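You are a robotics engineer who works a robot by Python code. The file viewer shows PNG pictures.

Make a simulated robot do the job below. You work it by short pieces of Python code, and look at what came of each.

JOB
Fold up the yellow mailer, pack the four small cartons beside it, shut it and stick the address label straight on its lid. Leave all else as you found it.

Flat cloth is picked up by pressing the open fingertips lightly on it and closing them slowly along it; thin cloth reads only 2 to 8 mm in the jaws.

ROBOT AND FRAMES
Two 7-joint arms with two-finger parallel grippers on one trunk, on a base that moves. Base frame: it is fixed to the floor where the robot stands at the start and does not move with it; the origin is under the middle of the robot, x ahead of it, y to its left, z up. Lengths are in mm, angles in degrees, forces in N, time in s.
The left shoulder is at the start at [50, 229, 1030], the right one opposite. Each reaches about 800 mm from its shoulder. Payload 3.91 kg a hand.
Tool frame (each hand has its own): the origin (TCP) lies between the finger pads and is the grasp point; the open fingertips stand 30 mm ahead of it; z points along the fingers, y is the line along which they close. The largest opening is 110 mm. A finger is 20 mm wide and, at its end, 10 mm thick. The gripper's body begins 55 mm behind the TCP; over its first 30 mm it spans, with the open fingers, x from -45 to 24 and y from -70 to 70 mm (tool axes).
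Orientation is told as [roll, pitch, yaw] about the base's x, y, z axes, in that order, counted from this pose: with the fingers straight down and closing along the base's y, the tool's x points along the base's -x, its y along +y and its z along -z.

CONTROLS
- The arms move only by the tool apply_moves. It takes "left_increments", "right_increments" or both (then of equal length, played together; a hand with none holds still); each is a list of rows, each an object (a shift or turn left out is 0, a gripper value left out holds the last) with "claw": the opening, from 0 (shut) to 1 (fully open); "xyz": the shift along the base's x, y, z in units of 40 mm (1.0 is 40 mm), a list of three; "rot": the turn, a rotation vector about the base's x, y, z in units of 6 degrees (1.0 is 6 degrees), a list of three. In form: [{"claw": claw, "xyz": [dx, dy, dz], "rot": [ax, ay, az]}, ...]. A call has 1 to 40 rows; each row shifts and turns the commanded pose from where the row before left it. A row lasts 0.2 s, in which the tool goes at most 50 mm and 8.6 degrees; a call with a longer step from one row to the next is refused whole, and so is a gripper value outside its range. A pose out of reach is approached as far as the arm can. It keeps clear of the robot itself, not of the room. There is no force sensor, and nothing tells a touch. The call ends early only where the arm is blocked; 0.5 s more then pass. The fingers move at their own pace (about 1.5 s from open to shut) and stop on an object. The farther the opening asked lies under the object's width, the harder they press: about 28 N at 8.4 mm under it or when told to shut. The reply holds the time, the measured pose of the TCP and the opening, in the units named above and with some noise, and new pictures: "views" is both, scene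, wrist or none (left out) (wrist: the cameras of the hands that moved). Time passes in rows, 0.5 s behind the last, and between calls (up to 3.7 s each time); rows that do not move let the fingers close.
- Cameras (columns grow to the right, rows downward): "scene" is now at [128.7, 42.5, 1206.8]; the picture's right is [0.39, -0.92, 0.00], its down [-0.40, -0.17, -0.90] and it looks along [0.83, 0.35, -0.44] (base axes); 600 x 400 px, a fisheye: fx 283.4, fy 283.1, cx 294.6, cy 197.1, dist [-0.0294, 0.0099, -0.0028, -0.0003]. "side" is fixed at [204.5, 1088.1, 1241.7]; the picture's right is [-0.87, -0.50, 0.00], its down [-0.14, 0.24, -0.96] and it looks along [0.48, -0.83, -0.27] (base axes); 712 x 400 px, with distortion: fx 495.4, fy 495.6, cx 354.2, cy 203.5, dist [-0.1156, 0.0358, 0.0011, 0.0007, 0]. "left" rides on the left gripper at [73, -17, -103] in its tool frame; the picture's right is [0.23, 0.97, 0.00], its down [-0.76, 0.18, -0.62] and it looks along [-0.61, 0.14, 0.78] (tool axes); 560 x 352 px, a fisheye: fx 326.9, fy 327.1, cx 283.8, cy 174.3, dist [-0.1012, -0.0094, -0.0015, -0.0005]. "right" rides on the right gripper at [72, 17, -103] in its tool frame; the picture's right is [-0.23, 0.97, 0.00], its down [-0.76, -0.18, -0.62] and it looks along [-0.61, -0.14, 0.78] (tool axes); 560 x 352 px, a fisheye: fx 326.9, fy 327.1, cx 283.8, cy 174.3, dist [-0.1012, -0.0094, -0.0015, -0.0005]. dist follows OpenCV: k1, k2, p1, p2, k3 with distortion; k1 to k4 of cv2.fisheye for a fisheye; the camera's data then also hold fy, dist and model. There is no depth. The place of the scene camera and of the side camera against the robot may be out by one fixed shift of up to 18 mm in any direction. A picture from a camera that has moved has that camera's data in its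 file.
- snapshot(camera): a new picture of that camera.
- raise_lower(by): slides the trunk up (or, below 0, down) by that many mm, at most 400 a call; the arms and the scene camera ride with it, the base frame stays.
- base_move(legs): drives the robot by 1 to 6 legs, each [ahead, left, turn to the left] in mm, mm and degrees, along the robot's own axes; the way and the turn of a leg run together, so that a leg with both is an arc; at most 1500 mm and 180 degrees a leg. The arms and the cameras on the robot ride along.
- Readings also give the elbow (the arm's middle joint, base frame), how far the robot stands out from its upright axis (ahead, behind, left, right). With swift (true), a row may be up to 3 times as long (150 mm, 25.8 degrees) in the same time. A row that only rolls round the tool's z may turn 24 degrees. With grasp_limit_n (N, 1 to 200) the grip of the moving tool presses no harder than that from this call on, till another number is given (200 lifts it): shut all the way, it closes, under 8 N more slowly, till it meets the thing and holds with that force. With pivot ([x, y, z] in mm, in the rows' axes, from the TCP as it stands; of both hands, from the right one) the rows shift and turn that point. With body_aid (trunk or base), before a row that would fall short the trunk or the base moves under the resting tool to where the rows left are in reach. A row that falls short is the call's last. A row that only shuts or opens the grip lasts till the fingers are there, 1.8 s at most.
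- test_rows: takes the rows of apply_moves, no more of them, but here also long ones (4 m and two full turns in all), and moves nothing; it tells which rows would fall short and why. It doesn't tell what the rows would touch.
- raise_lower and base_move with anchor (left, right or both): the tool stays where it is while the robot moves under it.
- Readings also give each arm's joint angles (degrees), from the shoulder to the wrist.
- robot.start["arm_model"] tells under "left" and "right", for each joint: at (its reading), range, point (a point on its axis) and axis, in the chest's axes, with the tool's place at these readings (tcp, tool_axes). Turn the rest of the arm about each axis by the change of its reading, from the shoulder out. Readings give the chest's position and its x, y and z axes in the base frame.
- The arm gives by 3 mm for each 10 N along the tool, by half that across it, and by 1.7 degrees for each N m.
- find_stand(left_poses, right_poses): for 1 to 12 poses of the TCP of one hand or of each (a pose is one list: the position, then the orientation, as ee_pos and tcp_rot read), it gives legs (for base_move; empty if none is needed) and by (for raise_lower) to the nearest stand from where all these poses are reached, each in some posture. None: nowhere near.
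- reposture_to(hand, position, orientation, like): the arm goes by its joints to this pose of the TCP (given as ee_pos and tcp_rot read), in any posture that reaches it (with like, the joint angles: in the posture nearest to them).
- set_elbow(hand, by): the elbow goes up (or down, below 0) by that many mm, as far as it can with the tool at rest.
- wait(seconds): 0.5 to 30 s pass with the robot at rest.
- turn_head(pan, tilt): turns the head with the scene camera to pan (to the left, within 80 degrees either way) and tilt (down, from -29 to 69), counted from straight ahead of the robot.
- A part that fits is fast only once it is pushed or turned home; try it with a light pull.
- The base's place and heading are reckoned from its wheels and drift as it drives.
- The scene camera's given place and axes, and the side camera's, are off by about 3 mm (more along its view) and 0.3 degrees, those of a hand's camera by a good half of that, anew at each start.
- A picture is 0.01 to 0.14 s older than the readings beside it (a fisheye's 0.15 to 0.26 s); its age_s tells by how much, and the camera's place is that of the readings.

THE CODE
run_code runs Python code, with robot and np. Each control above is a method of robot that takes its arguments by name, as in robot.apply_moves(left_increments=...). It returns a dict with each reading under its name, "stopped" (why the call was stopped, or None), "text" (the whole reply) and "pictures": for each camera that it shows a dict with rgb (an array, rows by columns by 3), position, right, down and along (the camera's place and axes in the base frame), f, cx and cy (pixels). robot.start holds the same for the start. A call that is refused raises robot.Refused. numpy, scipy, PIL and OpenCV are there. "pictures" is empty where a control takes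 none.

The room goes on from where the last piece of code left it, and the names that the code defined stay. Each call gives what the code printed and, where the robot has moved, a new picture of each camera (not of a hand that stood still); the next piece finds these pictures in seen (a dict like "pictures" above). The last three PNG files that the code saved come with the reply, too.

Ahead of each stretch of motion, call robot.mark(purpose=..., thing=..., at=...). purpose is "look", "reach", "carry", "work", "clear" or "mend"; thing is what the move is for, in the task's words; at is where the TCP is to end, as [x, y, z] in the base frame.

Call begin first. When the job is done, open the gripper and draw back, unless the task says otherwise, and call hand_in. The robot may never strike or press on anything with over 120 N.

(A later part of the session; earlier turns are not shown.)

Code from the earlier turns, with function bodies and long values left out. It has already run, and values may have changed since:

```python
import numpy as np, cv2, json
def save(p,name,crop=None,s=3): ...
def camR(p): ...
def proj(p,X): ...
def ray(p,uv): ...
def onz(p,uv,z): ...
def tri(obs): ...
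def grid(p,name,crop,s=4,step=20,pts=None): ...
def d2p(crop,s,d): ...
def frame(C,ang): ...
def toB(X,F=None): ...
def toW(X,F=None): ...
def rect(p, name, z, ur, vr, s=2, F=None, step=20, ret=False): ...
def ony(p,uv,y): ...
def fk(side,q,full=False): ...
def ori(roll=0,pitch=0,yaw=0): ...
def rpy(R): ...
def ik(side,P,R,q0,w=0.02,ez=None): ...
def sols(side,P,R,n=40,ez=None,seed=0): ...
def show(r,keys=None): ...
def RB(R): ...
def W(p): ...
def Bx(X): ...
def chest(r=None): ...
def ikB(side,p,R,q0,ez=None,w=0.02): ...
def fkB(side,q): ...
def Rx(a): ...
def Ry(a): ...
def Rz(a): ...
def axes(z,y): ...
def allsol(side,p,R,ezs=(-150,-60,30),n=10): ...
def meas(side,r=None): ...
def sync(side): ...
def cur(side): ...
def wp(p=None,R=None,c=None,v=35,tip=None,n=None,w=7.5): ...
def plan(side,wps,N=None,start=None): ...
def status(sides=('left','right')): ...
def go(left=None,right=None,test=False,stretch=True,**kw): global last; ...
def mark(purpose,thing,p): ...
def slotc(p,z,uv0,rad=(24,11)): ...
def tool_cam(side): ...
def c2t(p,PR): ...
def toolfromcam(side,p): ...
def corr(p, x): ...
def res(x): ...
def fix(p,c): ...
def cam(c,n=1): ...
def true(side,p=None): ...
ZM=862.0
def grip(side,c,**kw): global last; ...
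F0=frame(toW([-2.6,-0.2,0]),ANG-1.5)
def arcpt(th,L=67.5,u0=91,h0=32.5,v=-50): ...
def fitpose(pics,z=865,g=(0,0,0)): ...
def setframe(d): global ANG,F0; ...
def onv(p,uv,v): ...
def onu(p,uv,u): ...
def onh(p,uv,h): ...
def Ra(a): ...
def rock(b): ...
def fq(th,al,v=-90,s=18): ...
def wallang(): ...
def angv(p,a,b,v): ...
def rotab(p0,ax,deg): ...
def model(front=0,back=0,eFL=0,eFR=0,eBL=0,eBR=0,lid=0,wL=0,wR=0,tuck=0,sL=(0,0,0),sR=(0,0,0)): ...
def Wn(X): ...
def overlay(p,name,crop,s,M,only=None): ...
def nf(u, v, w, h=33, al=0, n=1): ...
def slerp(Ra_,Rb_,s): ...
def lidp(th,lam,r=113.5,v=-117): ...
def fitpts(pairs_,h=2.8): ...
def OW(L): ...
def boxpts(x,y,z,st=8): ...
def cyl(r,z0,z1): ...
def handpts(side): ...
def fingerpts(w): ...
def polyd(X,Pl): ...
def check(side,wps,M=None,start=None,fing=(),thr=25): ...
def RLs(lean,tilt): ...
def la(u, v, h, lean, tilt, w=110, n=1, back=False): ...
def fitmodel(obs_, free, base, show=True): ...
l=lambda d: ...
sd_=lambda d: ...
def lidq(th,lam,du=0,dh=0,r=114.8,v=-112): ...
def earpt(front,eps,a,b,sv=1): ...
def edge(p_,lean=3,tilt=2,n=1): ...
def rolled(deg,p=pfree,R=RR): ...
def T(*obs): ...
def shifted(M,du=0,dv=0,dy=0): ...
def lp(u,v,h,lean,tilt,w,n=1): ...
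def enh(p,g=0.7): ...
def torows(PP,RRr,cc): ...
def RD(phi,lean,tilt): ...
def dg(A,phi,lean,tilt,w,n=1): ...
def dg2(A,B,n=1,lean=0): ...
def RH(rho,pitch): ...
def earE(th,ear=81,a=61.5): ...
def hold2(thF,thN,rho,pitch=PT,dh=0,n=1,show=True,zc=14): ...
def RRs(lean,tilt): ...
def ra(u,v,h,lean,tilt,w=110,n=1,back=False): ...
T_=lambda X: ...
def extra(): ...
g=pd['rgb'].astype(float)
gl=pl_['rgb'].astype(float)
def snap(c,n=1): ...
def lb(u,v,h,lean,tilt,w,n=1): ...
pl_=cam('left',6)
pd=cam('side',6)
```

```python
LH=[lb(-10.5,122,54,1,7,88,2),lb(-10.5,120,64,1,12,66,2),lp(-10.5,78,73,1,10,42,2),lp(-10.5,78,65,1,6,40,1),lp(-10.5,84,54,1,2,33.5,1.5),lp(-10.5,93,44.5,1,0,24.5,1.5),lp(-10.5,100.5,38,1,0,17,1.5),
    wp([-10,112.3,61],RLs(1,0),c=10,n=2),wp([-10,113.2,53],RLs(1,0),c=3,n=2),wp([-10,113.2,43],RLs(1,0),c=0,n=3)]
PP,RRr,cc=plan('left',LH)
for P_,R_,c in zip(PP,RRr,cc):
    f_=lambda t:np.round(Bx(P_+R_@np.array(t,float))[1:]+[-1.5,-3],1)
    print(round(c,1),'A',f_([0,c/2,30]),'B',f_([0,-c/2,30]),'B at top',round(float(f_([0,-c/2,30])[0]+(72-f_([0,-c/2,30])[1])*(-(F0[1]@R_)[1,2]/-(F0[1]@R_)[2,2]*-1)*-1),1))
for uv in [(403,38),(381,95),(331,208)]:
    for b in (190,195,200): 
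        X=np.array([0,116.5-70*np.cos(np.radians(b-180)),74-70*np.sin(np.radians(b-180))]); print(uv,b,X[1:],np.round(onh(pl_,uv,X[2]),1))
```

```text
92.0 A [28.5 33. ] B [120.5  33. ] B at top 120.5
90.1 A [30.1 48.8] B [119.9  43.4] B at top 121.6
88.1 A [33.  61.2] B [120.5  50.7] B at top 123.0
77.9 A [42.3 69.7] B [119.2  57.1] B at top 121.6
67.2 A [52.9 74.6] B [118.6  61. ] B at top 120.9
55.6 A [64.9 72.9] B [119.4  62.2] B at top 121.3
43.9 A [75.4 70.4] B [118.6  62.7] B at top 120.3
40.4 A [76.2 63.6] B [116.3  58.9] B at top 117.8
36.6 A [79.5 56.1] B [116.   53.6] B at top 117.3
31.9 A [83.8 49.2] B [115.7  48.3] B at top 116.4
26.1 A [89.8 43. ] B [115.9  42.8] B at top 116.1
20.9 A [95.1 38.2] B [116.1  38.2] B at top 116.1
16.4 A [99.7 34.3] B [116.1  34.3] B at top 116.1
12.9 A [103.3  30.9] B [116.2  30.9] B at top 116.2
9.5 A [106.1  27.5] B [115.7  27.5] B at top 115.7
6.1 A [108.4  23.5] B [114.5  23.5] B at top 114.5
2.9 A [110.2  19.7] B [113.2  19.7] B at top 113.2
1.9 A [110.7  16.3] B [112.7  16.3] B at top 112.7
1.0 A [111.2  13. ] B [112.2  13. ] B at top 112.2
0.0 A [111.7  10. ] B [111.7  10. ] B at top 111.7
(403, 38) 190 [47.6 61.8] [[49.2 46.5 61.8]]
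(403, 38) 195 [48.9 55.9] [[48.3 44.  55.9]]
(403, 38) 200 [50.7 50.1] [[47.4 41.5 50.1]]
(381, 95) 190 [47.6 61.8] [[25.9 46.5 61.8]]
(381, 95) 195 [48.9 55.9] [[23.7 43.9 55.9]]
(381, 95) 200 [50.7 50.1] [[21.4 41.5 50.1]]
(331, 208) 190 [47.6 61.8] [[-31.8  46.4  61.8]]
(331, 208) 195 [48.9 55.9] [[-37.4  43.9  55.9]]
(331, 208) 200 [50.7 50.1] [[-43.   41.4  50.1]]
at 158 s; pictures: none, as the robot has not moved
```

```python
LH[0]=lb(-10.5,122,56,1,8,90,2); LH[1]=lb(-10.5,120.5,65,1,13,68,2); LH[2]=lp(-10.5,78,75,1,11,42,2)
mark('mend','left side wall of the yellow mailer',[-10,112,45])
go(left=LH); extra(); status(['right'])
pl_=cam('left',6); true('left',pl_); pd=cam('side',16)
g=pd['rgb'].astype(float)
for x in (280,285,290,295,330,335,340): print(x,[int(v) for v in g[216:231,x,1]])
grid(enh(pd),'a.png',(255,190,370,275),10,10); grid(enh(pl_),'c.png',(220,0,400,240),5)
```

```text
t 162.8 19 rows
left tcp [-10.  114.9  39.7] err [ 0.   1.7 -3.3] rot err [ 0.2 -0.2  0.2] w 9.1 q [  74.   12.  -81.   70.   74.  -91. -130.] elb [-214.  332.  235.]
extra: [] []
right tcp [   0.8 -121.    94.6] err [ 0.8 -1.5  2.8] rot err [ 0.3 -0.6  0.1] w 47.3 q [ 111.   35. -127.   91.  -72.   66.  144.] elb [-179. -335.  398.]
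left cam-derived tcp [ -9.  114.1  40.5] err [ 1.   0.9 -2.5] rot [ 0.3 -0.3  0.2]
280 [92, 100, 102, 100, 103, 120, 128, 124, 108, 80, 76, 80, 82, 81, 80]
285 [105, 106, 106, 105, 105, 113, 120, 118, 109, 82, 72, 74, 76, 77, 76]
290 [96, 97, 101, 101, 101, 106, 114, 116, 110, 90, 70, 69, 73, 74, 75]
295 [26, 27, 28, 28, 26, 33, 67, 96, 94, 82, 63, 60, 63, 65, 67]
330 [93, 89, 88, 92, 90, 93, 90, 86, 86, 68, 50, 49, 50, 52, 54]
335 [97, 87, 88, 90, 87, 93, 98, 95, 95, 86, 62, 58, 58, 55, 55]
340 [141, 147, 145, 143, 138, 134, 129, 119, 114, 109, 82, 60, 58, 58, 54]
at 163 s; pictures: scene, left, side, a.png, c.png
```

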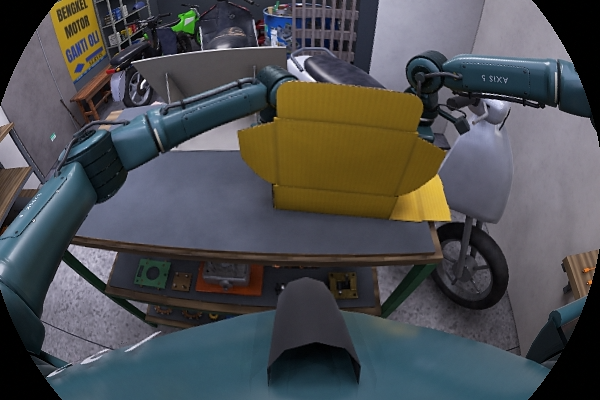

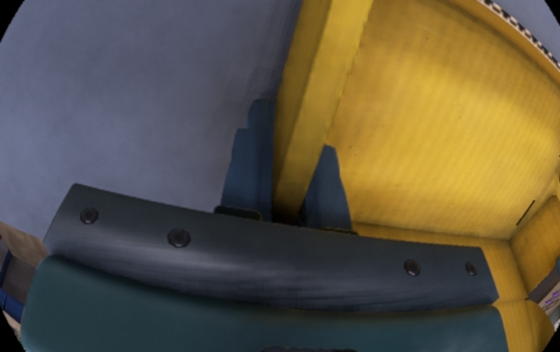

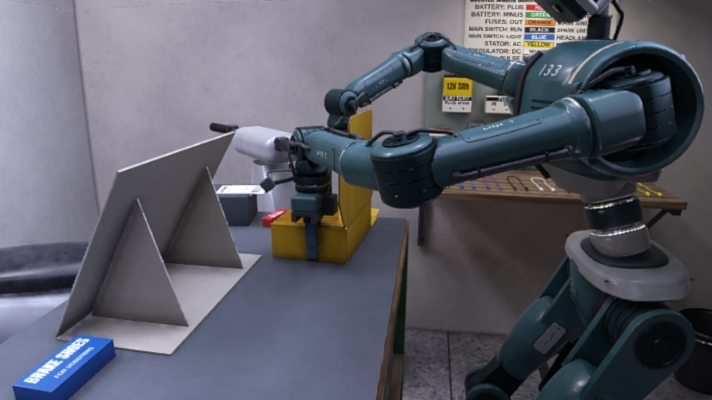

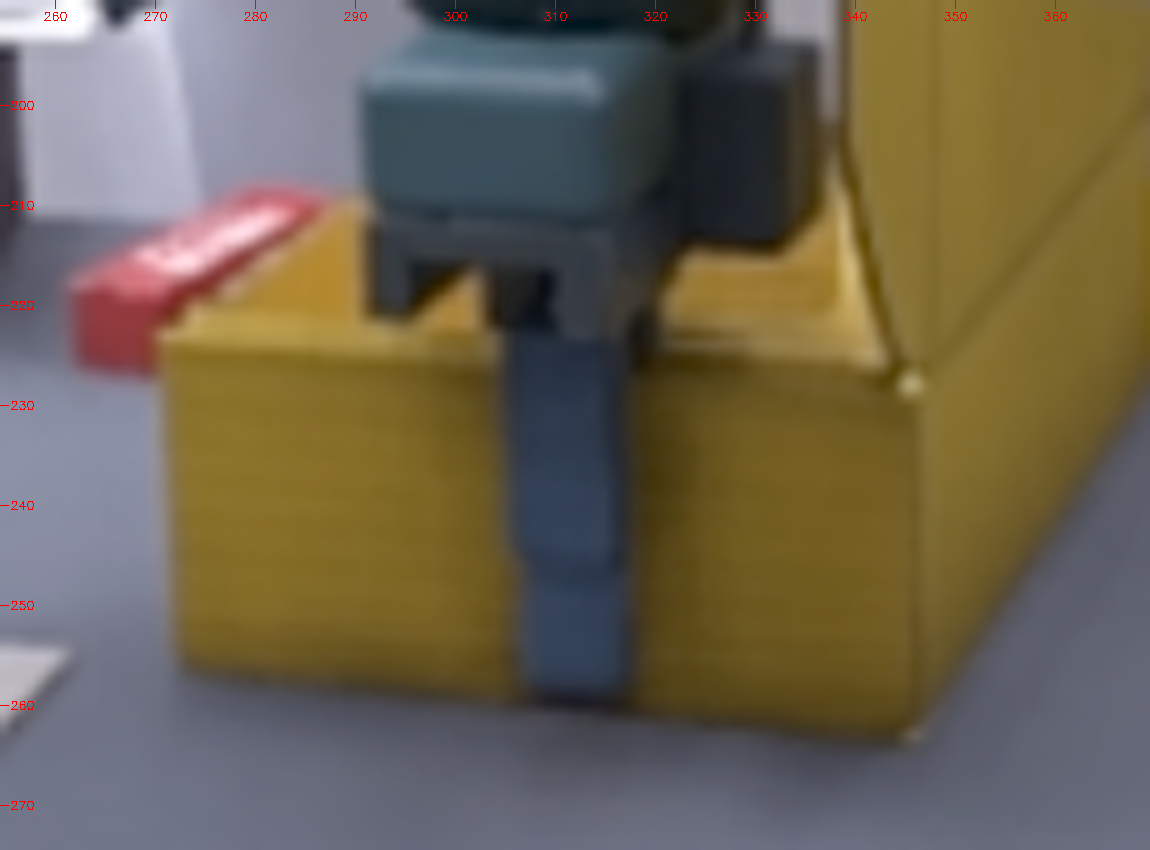

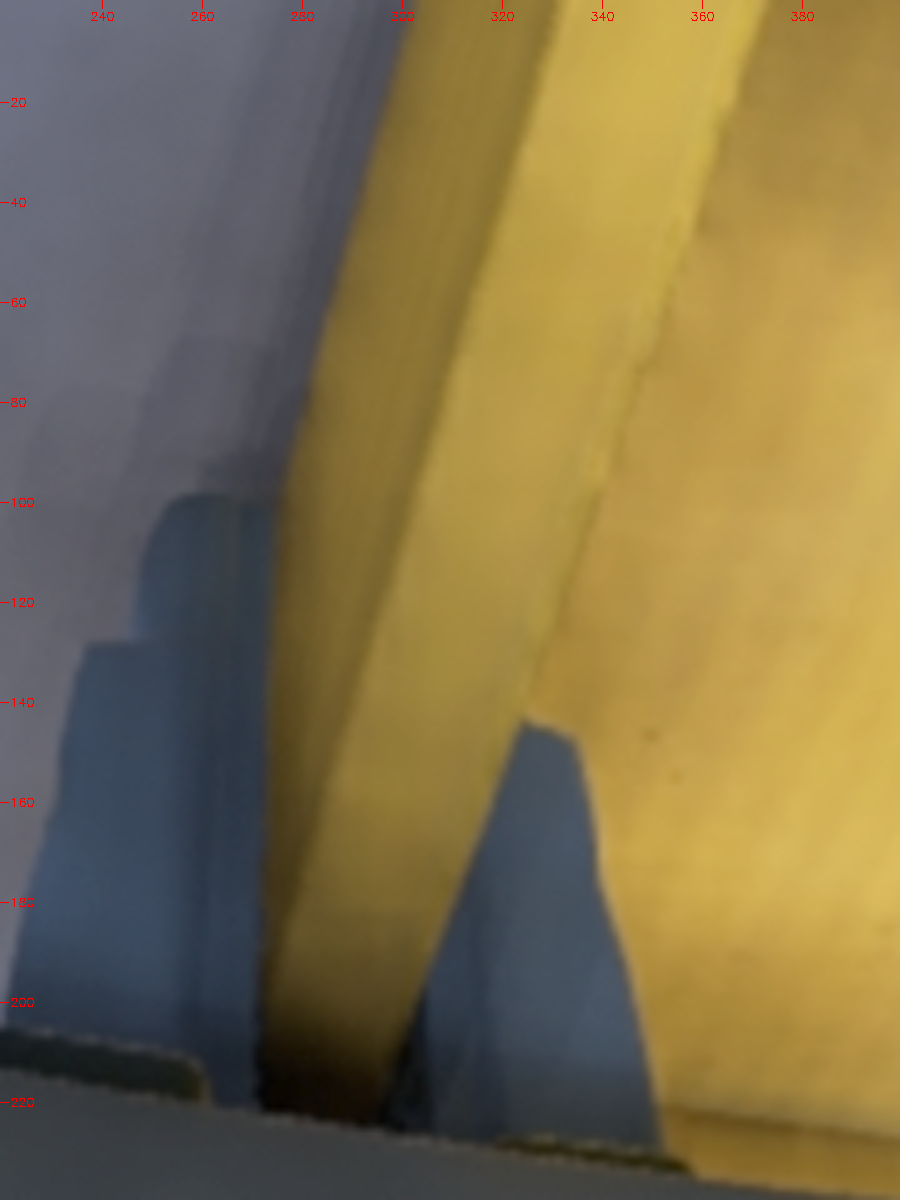

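```python
mark('work','left side wall of the yellow mailer',[-10,114,37])
go(left=[wp([-10,115,28],RLs(1,-0.7),n=5)]); extra(); status(['right'])
pl_=cam('left',6); true('left',pl_); pd=cam('side',16)
g=pd['rgb'].astype(float)
for x in (280,285,290,295,330,335,340): print(x,[int(v) for v in g[216:231,x,1]])
grid(enh(pd),'a.png',(255,190,370,275),10,10); grid(enh(pl_),'c.png',(220,0,400,240),5)
```

```text
t 164.5 5 rows
left tcp [ -9.9 114.8  38.3] err [ 0.1 -0.2 10.3] rot err [-0.3 -0.4  0.1] w 8.6 q [  74.   11.  -81.   69.   74.  -91. -130.] elb [-216.  327.  233.]
extra: [] []
right tcp [  -0.1 -120.8   95. ] err [-0.1 -1.3  3.2] rot err [ 0.2 -0.7  0.1] w 47.3 q [ 111.   35. -127.   91.  -72.   66.  144.] elb [-175. -335.  399.]
left cam-derived tcp [ -8.8 113.6  39.9] err [ 1.2 -1.4 11.9] rot [-0.5 -0.2  0.1]
280 [90, 101, 102, 101, 103, 117, 126, 125, 109, 80, 74, 78, 80, 81, 79]
285 [106, 105, 106, 104, 103, 109, 121, 122, 114, 87, 72, 73, 76, 77, 77]
290 [90, 91, 93, 96, 96, 101, 116, 124, 118, 99, 72, 68, 72, 75, 75]
295 [24, 23, 26, 27, 26, 25, 50, 90, 92, 84, 67, 60, 62, 65, 67]
330 [80, 85, 88, 91, 87, 93, 92, 90, 96, 82, 48, 41, 45, 48, 52]
335 [98, 88, 88, 88, 87, 95, 99, 94, 91, 85, 58, 45, 49, 55, 57]
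340 [107, 124, 136, 137, 137, 136, 132, 125, 124, 129, 102, 58, 51, 59, 55]
at 165 s; pictures: scene, side, a.png, c.png
```

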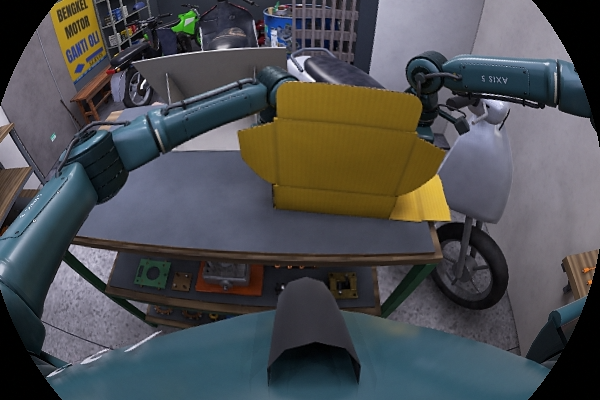

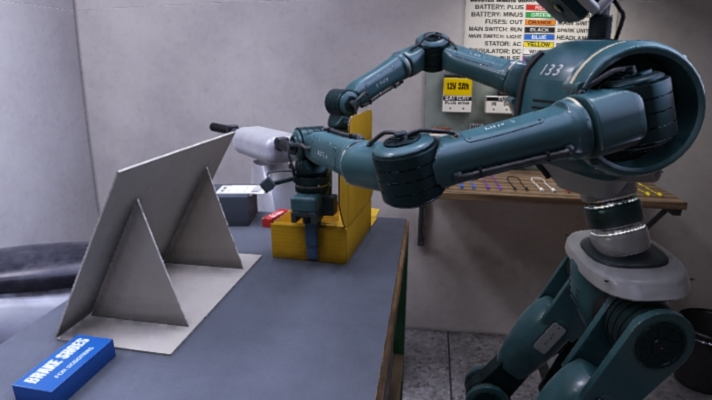

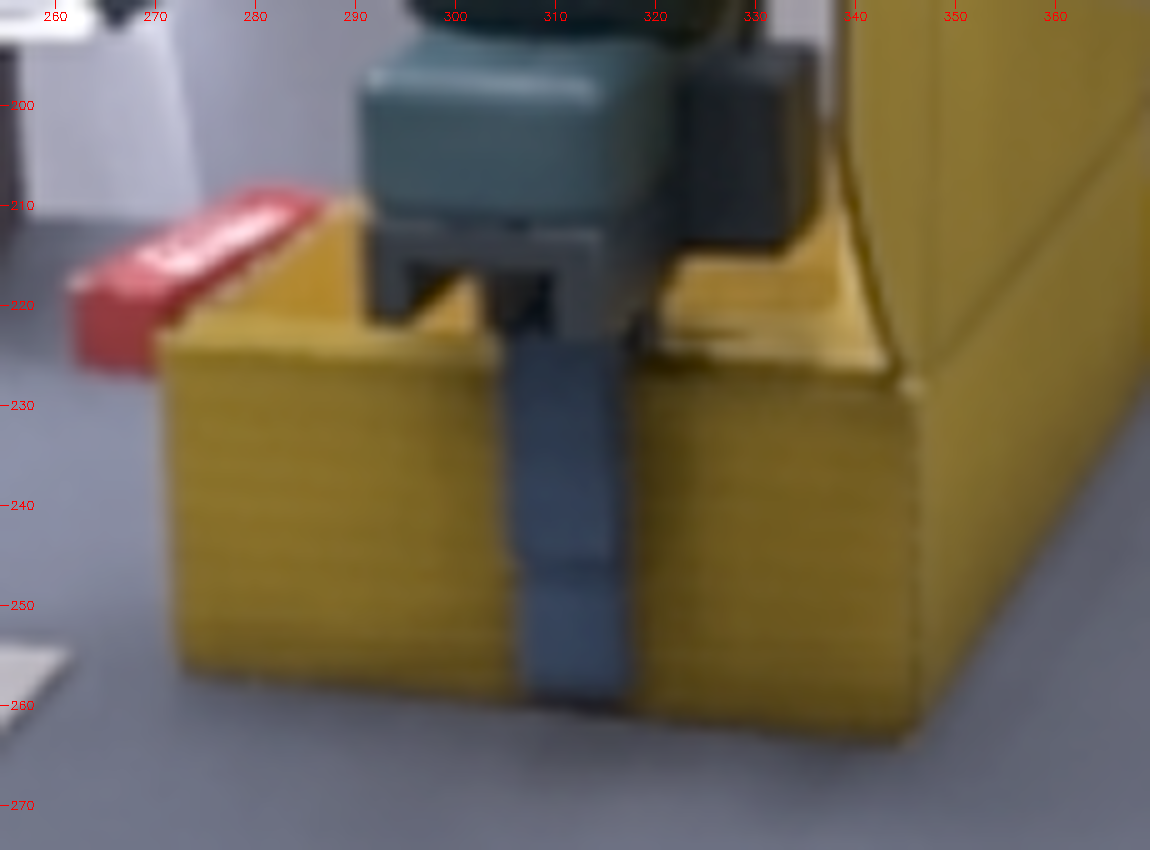

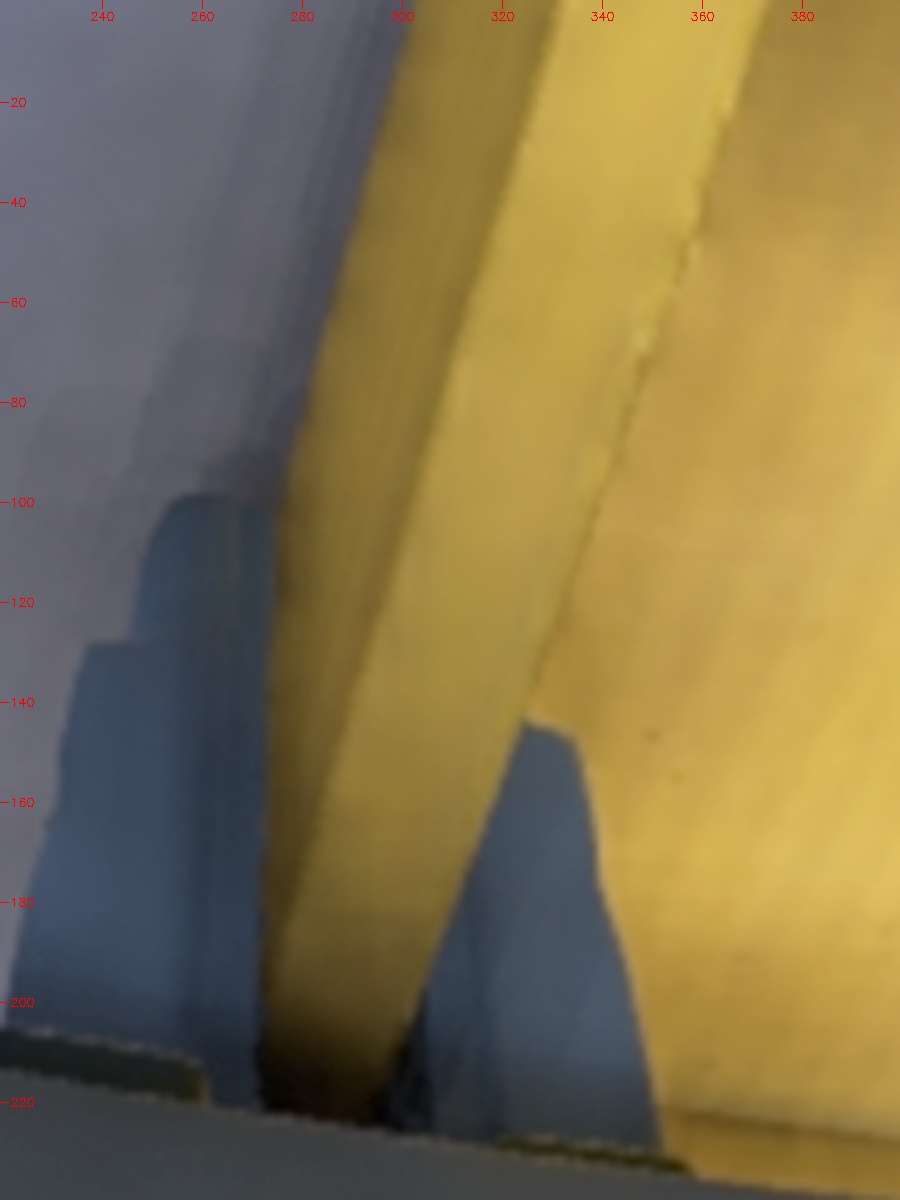

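```python
def band():
    pd=cam('side',12); g=pd['rgb'].astype(float)
    for x in (278,282,286): print(x,[int(v) for v in g[217:229,x-1:x+2,1].mean(1)])
    return pd
band()
for lim in (19,14):
    last=robot.apply_moves(left_increments=[dict(claw=0.0),dict(xyz=[0,0,0])],grasp_limit_n=lim); status(['left']); extra()
    pd=band()
    if (Bx(meas('left')[0])[2])<35.5: break
pl_=cam('left',6); true('left',pl_)
grid(enh(pd),'a.png',(255,190,370,275),10,10); grid(enh(pl_),'c.png',(220,0,400,240),5)
```

```text
278 [56, 90, 104, 100, 115, 124, 123, 109, 80, 75, 79, 81]
282 [106, 105, 104, 105, 114, 125, 125, 113, 84, 73, 76, 79]
286 [104, 103, 103, 102, 107, 121, 124, 117, 93, 73, 72, 75]
left tcp [ -9.7 114.7  36.6] err [ 0.3 -0.3  8.6] rot err [-0.3 -0.5  0. ] w 9.0 q [  74.   11.  -81.   70.   73.  -90. -130.] elb [-216.  332.  234.]
extra: [] []
278 [55, 90, 109, 104, 113, 123, 121, 108, 80, 76, 79, 81]
282 [104, 106, 105, 105, 113, 124, 124, 113, 83, 73, 76, 79]
286 [105, 105, 104, 103, 107, 120, 123, 116, 92, 72, 72, 75]
left tcp [ -9.7 112.7  34.9] err [ 0.3 -2.3  6.9] rot err [-0.4 -0.4  0. ] w 9.1 q [  74.   11.  -81.   69.   73.  -90. -130.] elb [-213.  332.  232.]
extra: [] []
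278 [58, 93, 110, 104, 115, 123, 120, 108, 80, 76, 79, 81]
282 [106, 105, 105, 106, 114, 125, 125, 111, 80, 72, 76, 78]
286 [105, 105, 106, 106, 108, 117, 118, 111, 87, 70, 71, 74]
left cam-derived tcp [ -8.  112.9  34.4] err [ 2.  -2.1  6.4] rot [-0.4 -0.6  0.2]
at 166 s; pictures: scene, left, side, a.png, c.png
```

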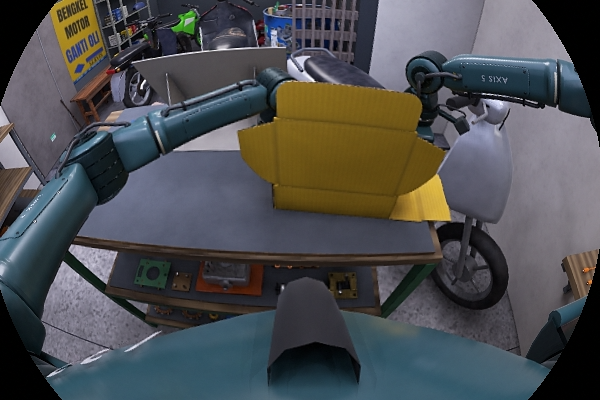

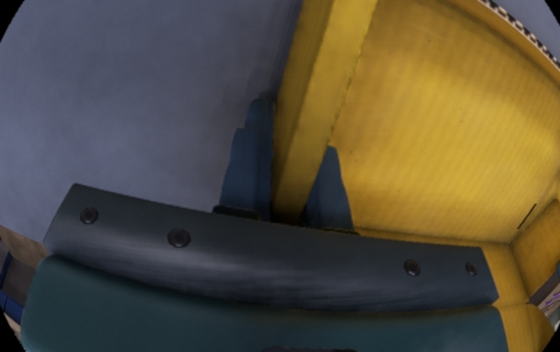

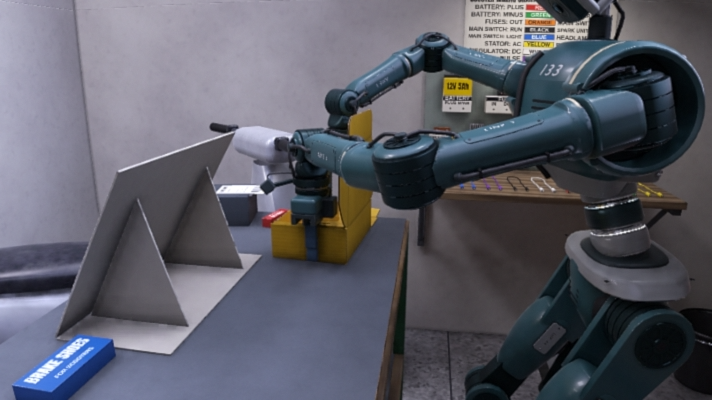

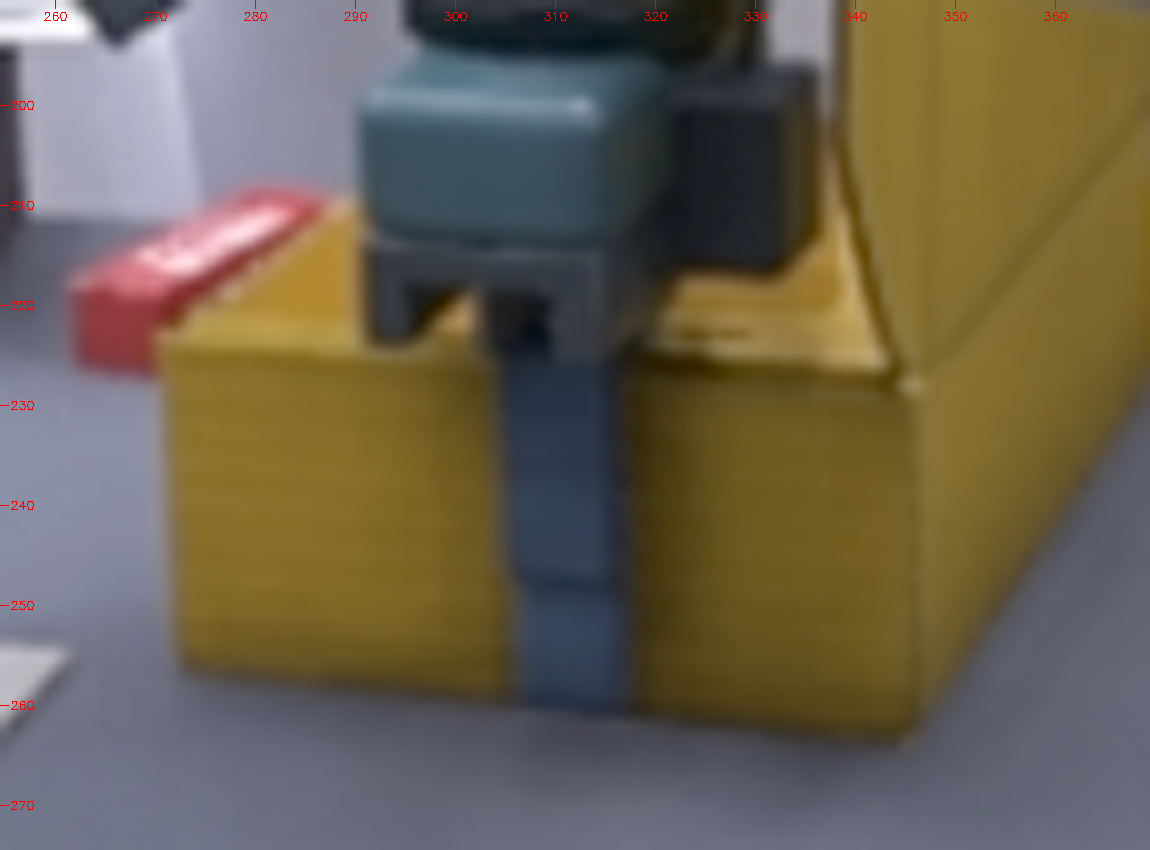

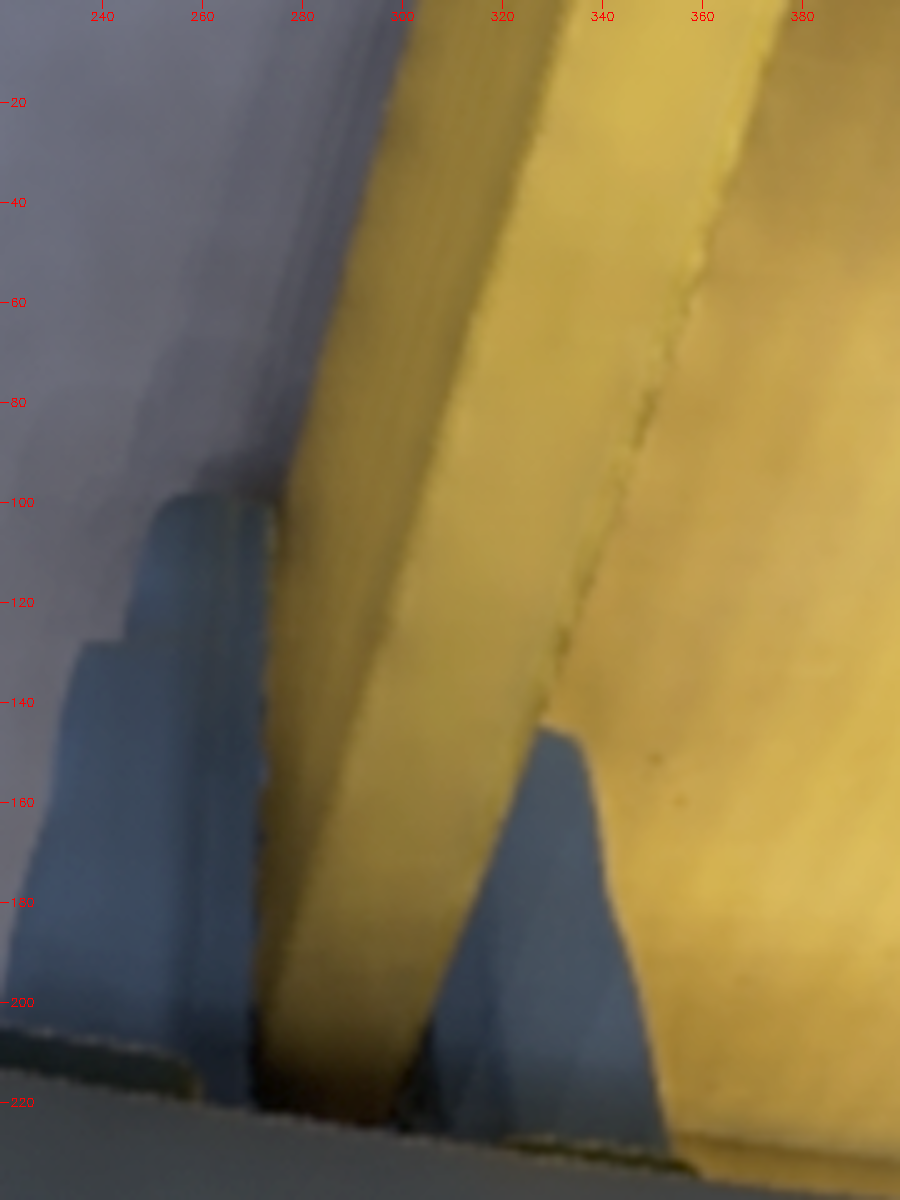

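```python
mark('clear','left side wall of the yellow mailer',[-10,104,50])
go(left=[wp([-10,114.5,35],RLs(1,-0.3),c=13,n=2),wp([-10,111,40],RLs(1,0),c=20,n=2),wp([-10,105.5,53],RLs(1,0),c=31,n=3)],grasp_limit_n=200); extra()
pl_=cam('left',6); true('left',pl_); pd=band()
grid(enh(pd),'a.png',(255,190,370,275),10,10); grid(enh(pl_),'c.png',(200,0,400,240),5)
```

```text
t 167.3 7 rows
left tcp [ -9.4 104.2  48.7] err [ 0.6 -1.3 -4.3] rot err [0.4 0.  0.3] w 30.9 q [  75.   10.  -80.   69.   74.  -92. -129.] elb [-212.  323.  240.]
extra: [] []
left cam-derived tcp [ -9.  102.   49.4] err [ 1.  -3.5 -3.6] rot [0.5 0.  0.3]
278 [140, 143, 135, 110, 90, 88, 92, 92, 91, 88, 87, 89]
282 [131, 136, 131, 116, 92, 85, 88, 90, 89, 87, 85, 86]
286 [115, 120, 120, 112, 89, 80, 81, 85, 85, 83, 83, 84]
at 167 s; pictures: scene, left, side, a.png, c.png
```

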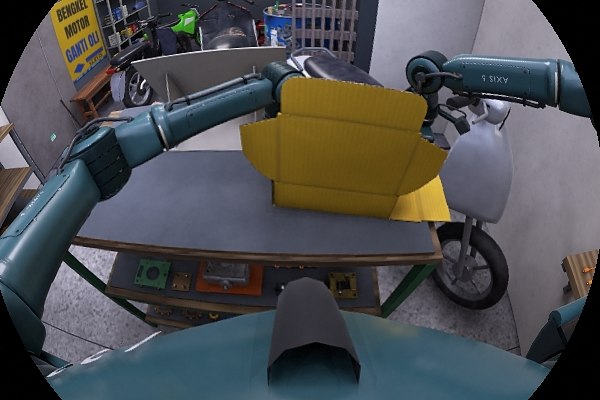

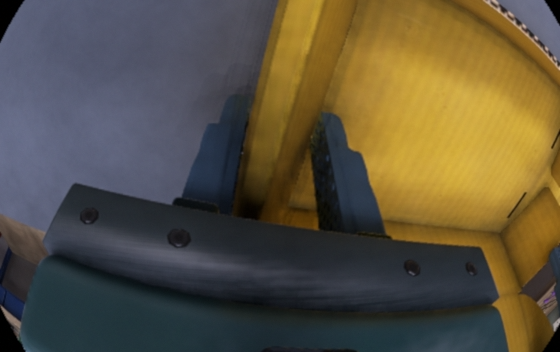

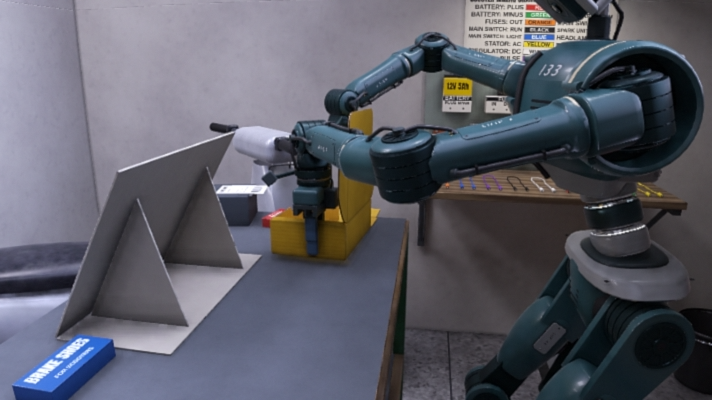

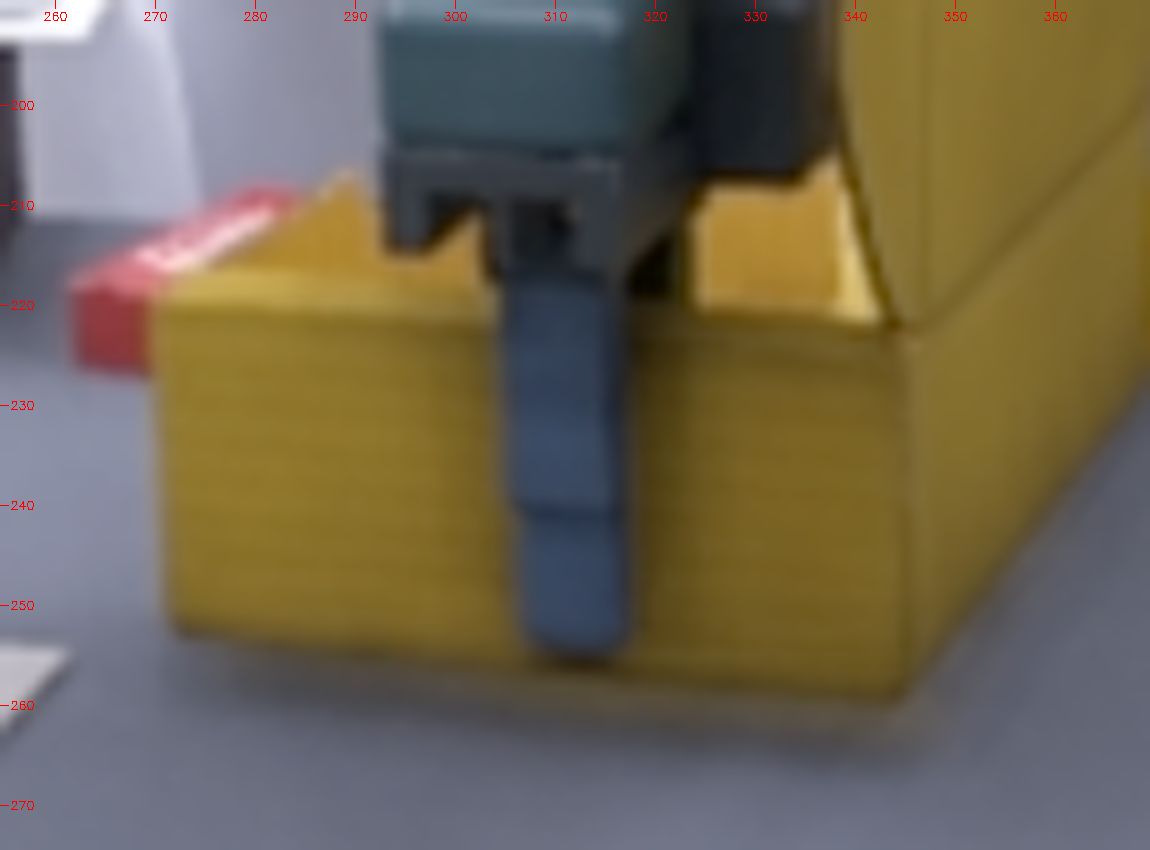

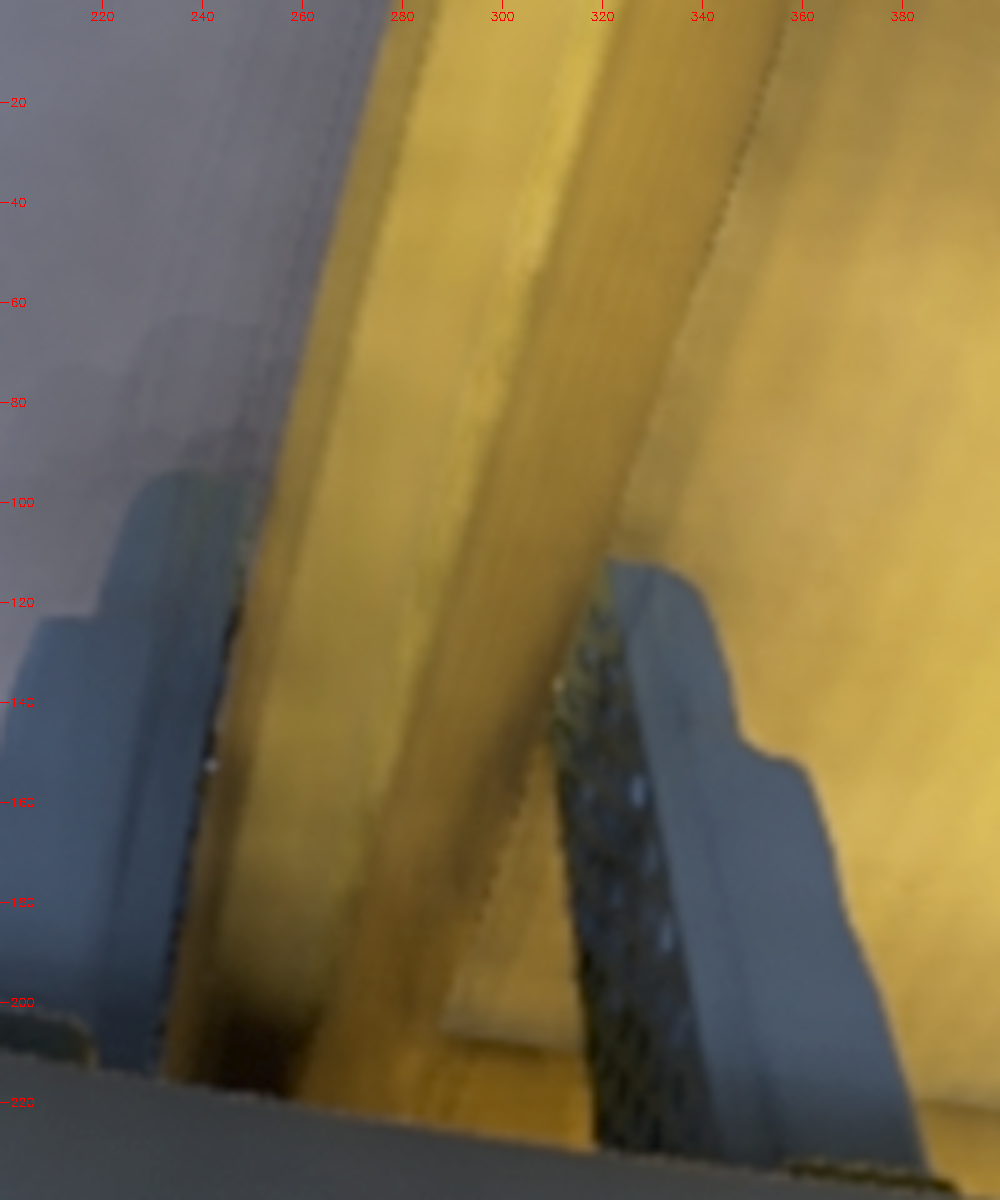

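```python
mark('work','left side wall of the yellow mailer',[-10,115,38])
go(left=[wp([-10,110.5,49],RLs(1,0),c=19,n=2),wp([-10,115,45],RLs(1,0),c=0,n=2),wp([-10,115.3,44],RLs(1,0),n=3),wp([-10,115.3,30],RLs(1,-1),n=4),wp([-10,117,29],RLs(1,-6),n=5)],grasp_limit_n=20); extra(); status(['right'])
pl_=cam('left',6); true('left',pl_); pd=band()
grid(enh(pd),'a.png',(255,190,370,275),10,10); grid(enh(pl_),'c.png',(200,0,400,240),5)
```

```text
t 170.9 16 rows
left tcp [-11.3 114.2  37.6] err [-1.3 -2.8  8.6] rot err [-1.8 -0.4  0. ] w 12.1 q [  75.   10.  -83.   68.   72.  -92. -129.] elb [-209.  316.  241.]
extra: [] []
right tcp [  -0.8 -121.    94.7] err [-0.8 -1.5  2.9] rot err [ 0.2 -0.6  0.1] w 47.4 q [ 111.   35. -127.   91.  -72.   65.  144.] elb [-177. -337.  401.]
left cam-derived tcp [ -9.3 113.3  40.1] err [ 0.7 -3.7 11.1] rot [-1.8 -0.5  0.1]
278 [78, 94, 103, 103, 121, 133, 130, 115, 87, 81, 84, 87]
282 [105, 104, 104, 104, 115, 135, 138, 124, 90, 77, 80, 83]
286 [105, 103, 103, 103, 110, 127, 131, 124, 98, 76, 76, 79]
at 171 s; pictures: scene, left, side, a.png, c.png
```

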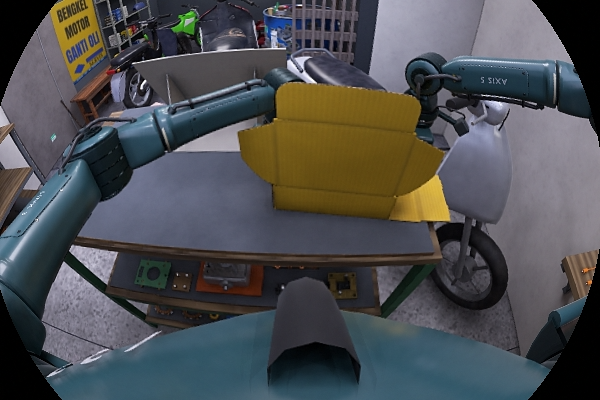

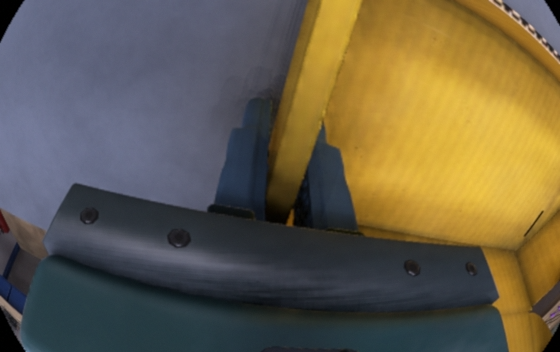

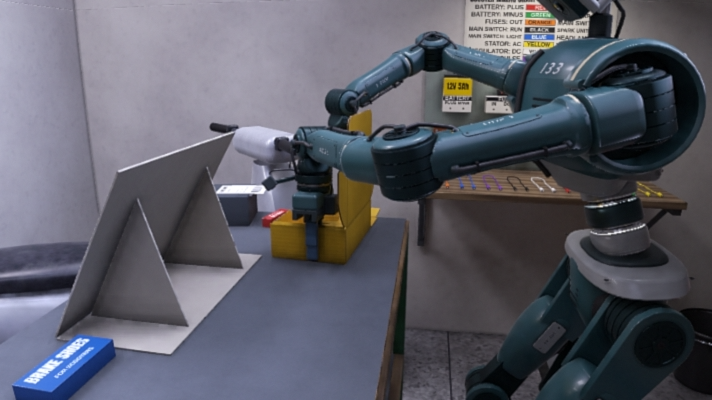

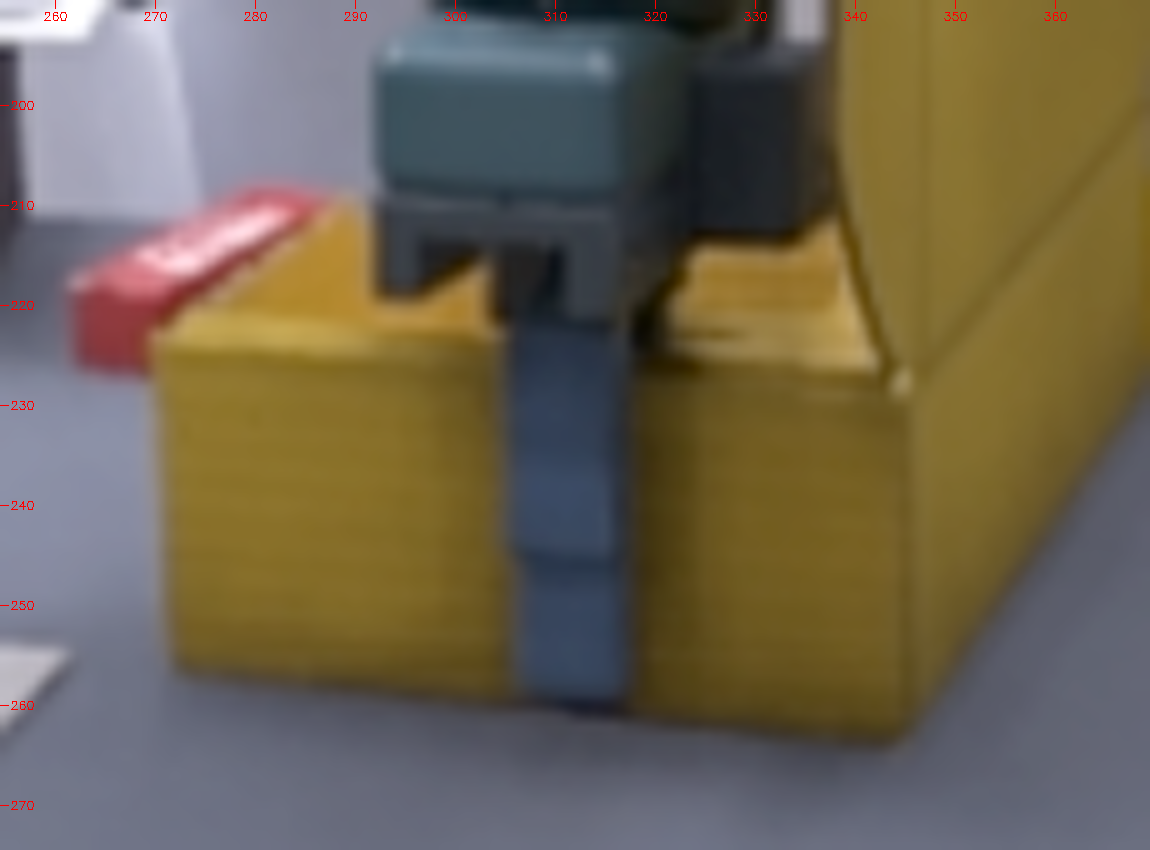

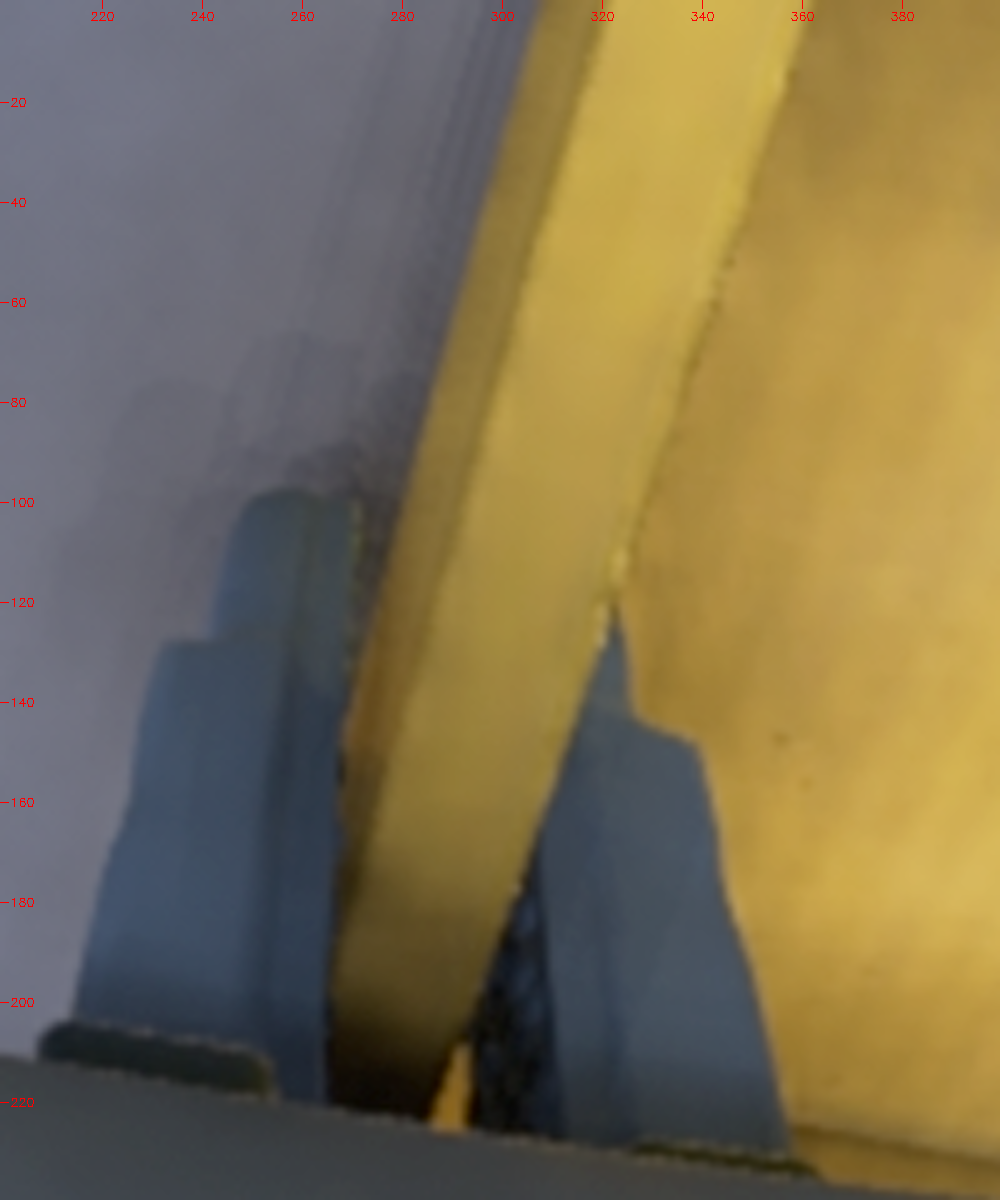

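```python
mark('work','left side wall of the yellow mailer',[-10,115,35])
go(left=[wp([-10,117,27],RLs(1,-6),c=0,n=1),wp([-10,117,19.5],RLs(1,-6),n=4)],grasp_limit_n=200); extra(); status(['right'])
pl_=cam('left',6); true('left',pl_); pd=band()
grid(enh(pd),'a.png',(255,190,370,275),10,10); grid(enh(pl_),'c.png',(200,0,400,240),5)
```

```text
t 172.1 5 rows
left tcp [-10.6 115.1  36. ] err [-0.6 -1.9 16.5] rot err [-2.7 -0.8 -0.2] w 11.0 q [  74.   10.  -83.   68.   72.  -91. -130.] elb [-213.  321.  241.]
extra: [] []
right tcp [  -1.6 -120.    96.1] err [-1.6 -0.5  4.3] rot err [ 0.2 -0.7  0.2] w 47.5 q [ 111.   35. -127.   91.  -72.   65.  144.] elb [-177. -337.  402.]
left cam-derived tcp [ -8.5 113.7  37.1] err [ 1.5 -3.3 17.6] rot [-2.9 -0.9  0. ]
278 [75, 97, 107, 107, 120, 130, 127, 114, 86, 81, 84, 86]
282 [107, 106, 106, 106, 115, 130, 131, 118, 88, 78, 80, 82]
286 [106, 105, 105, 105, 108, 122, 125, 119, 95, 75, 74, 77]
at 172 s; pictures: scene, side, a.png, c.png
```

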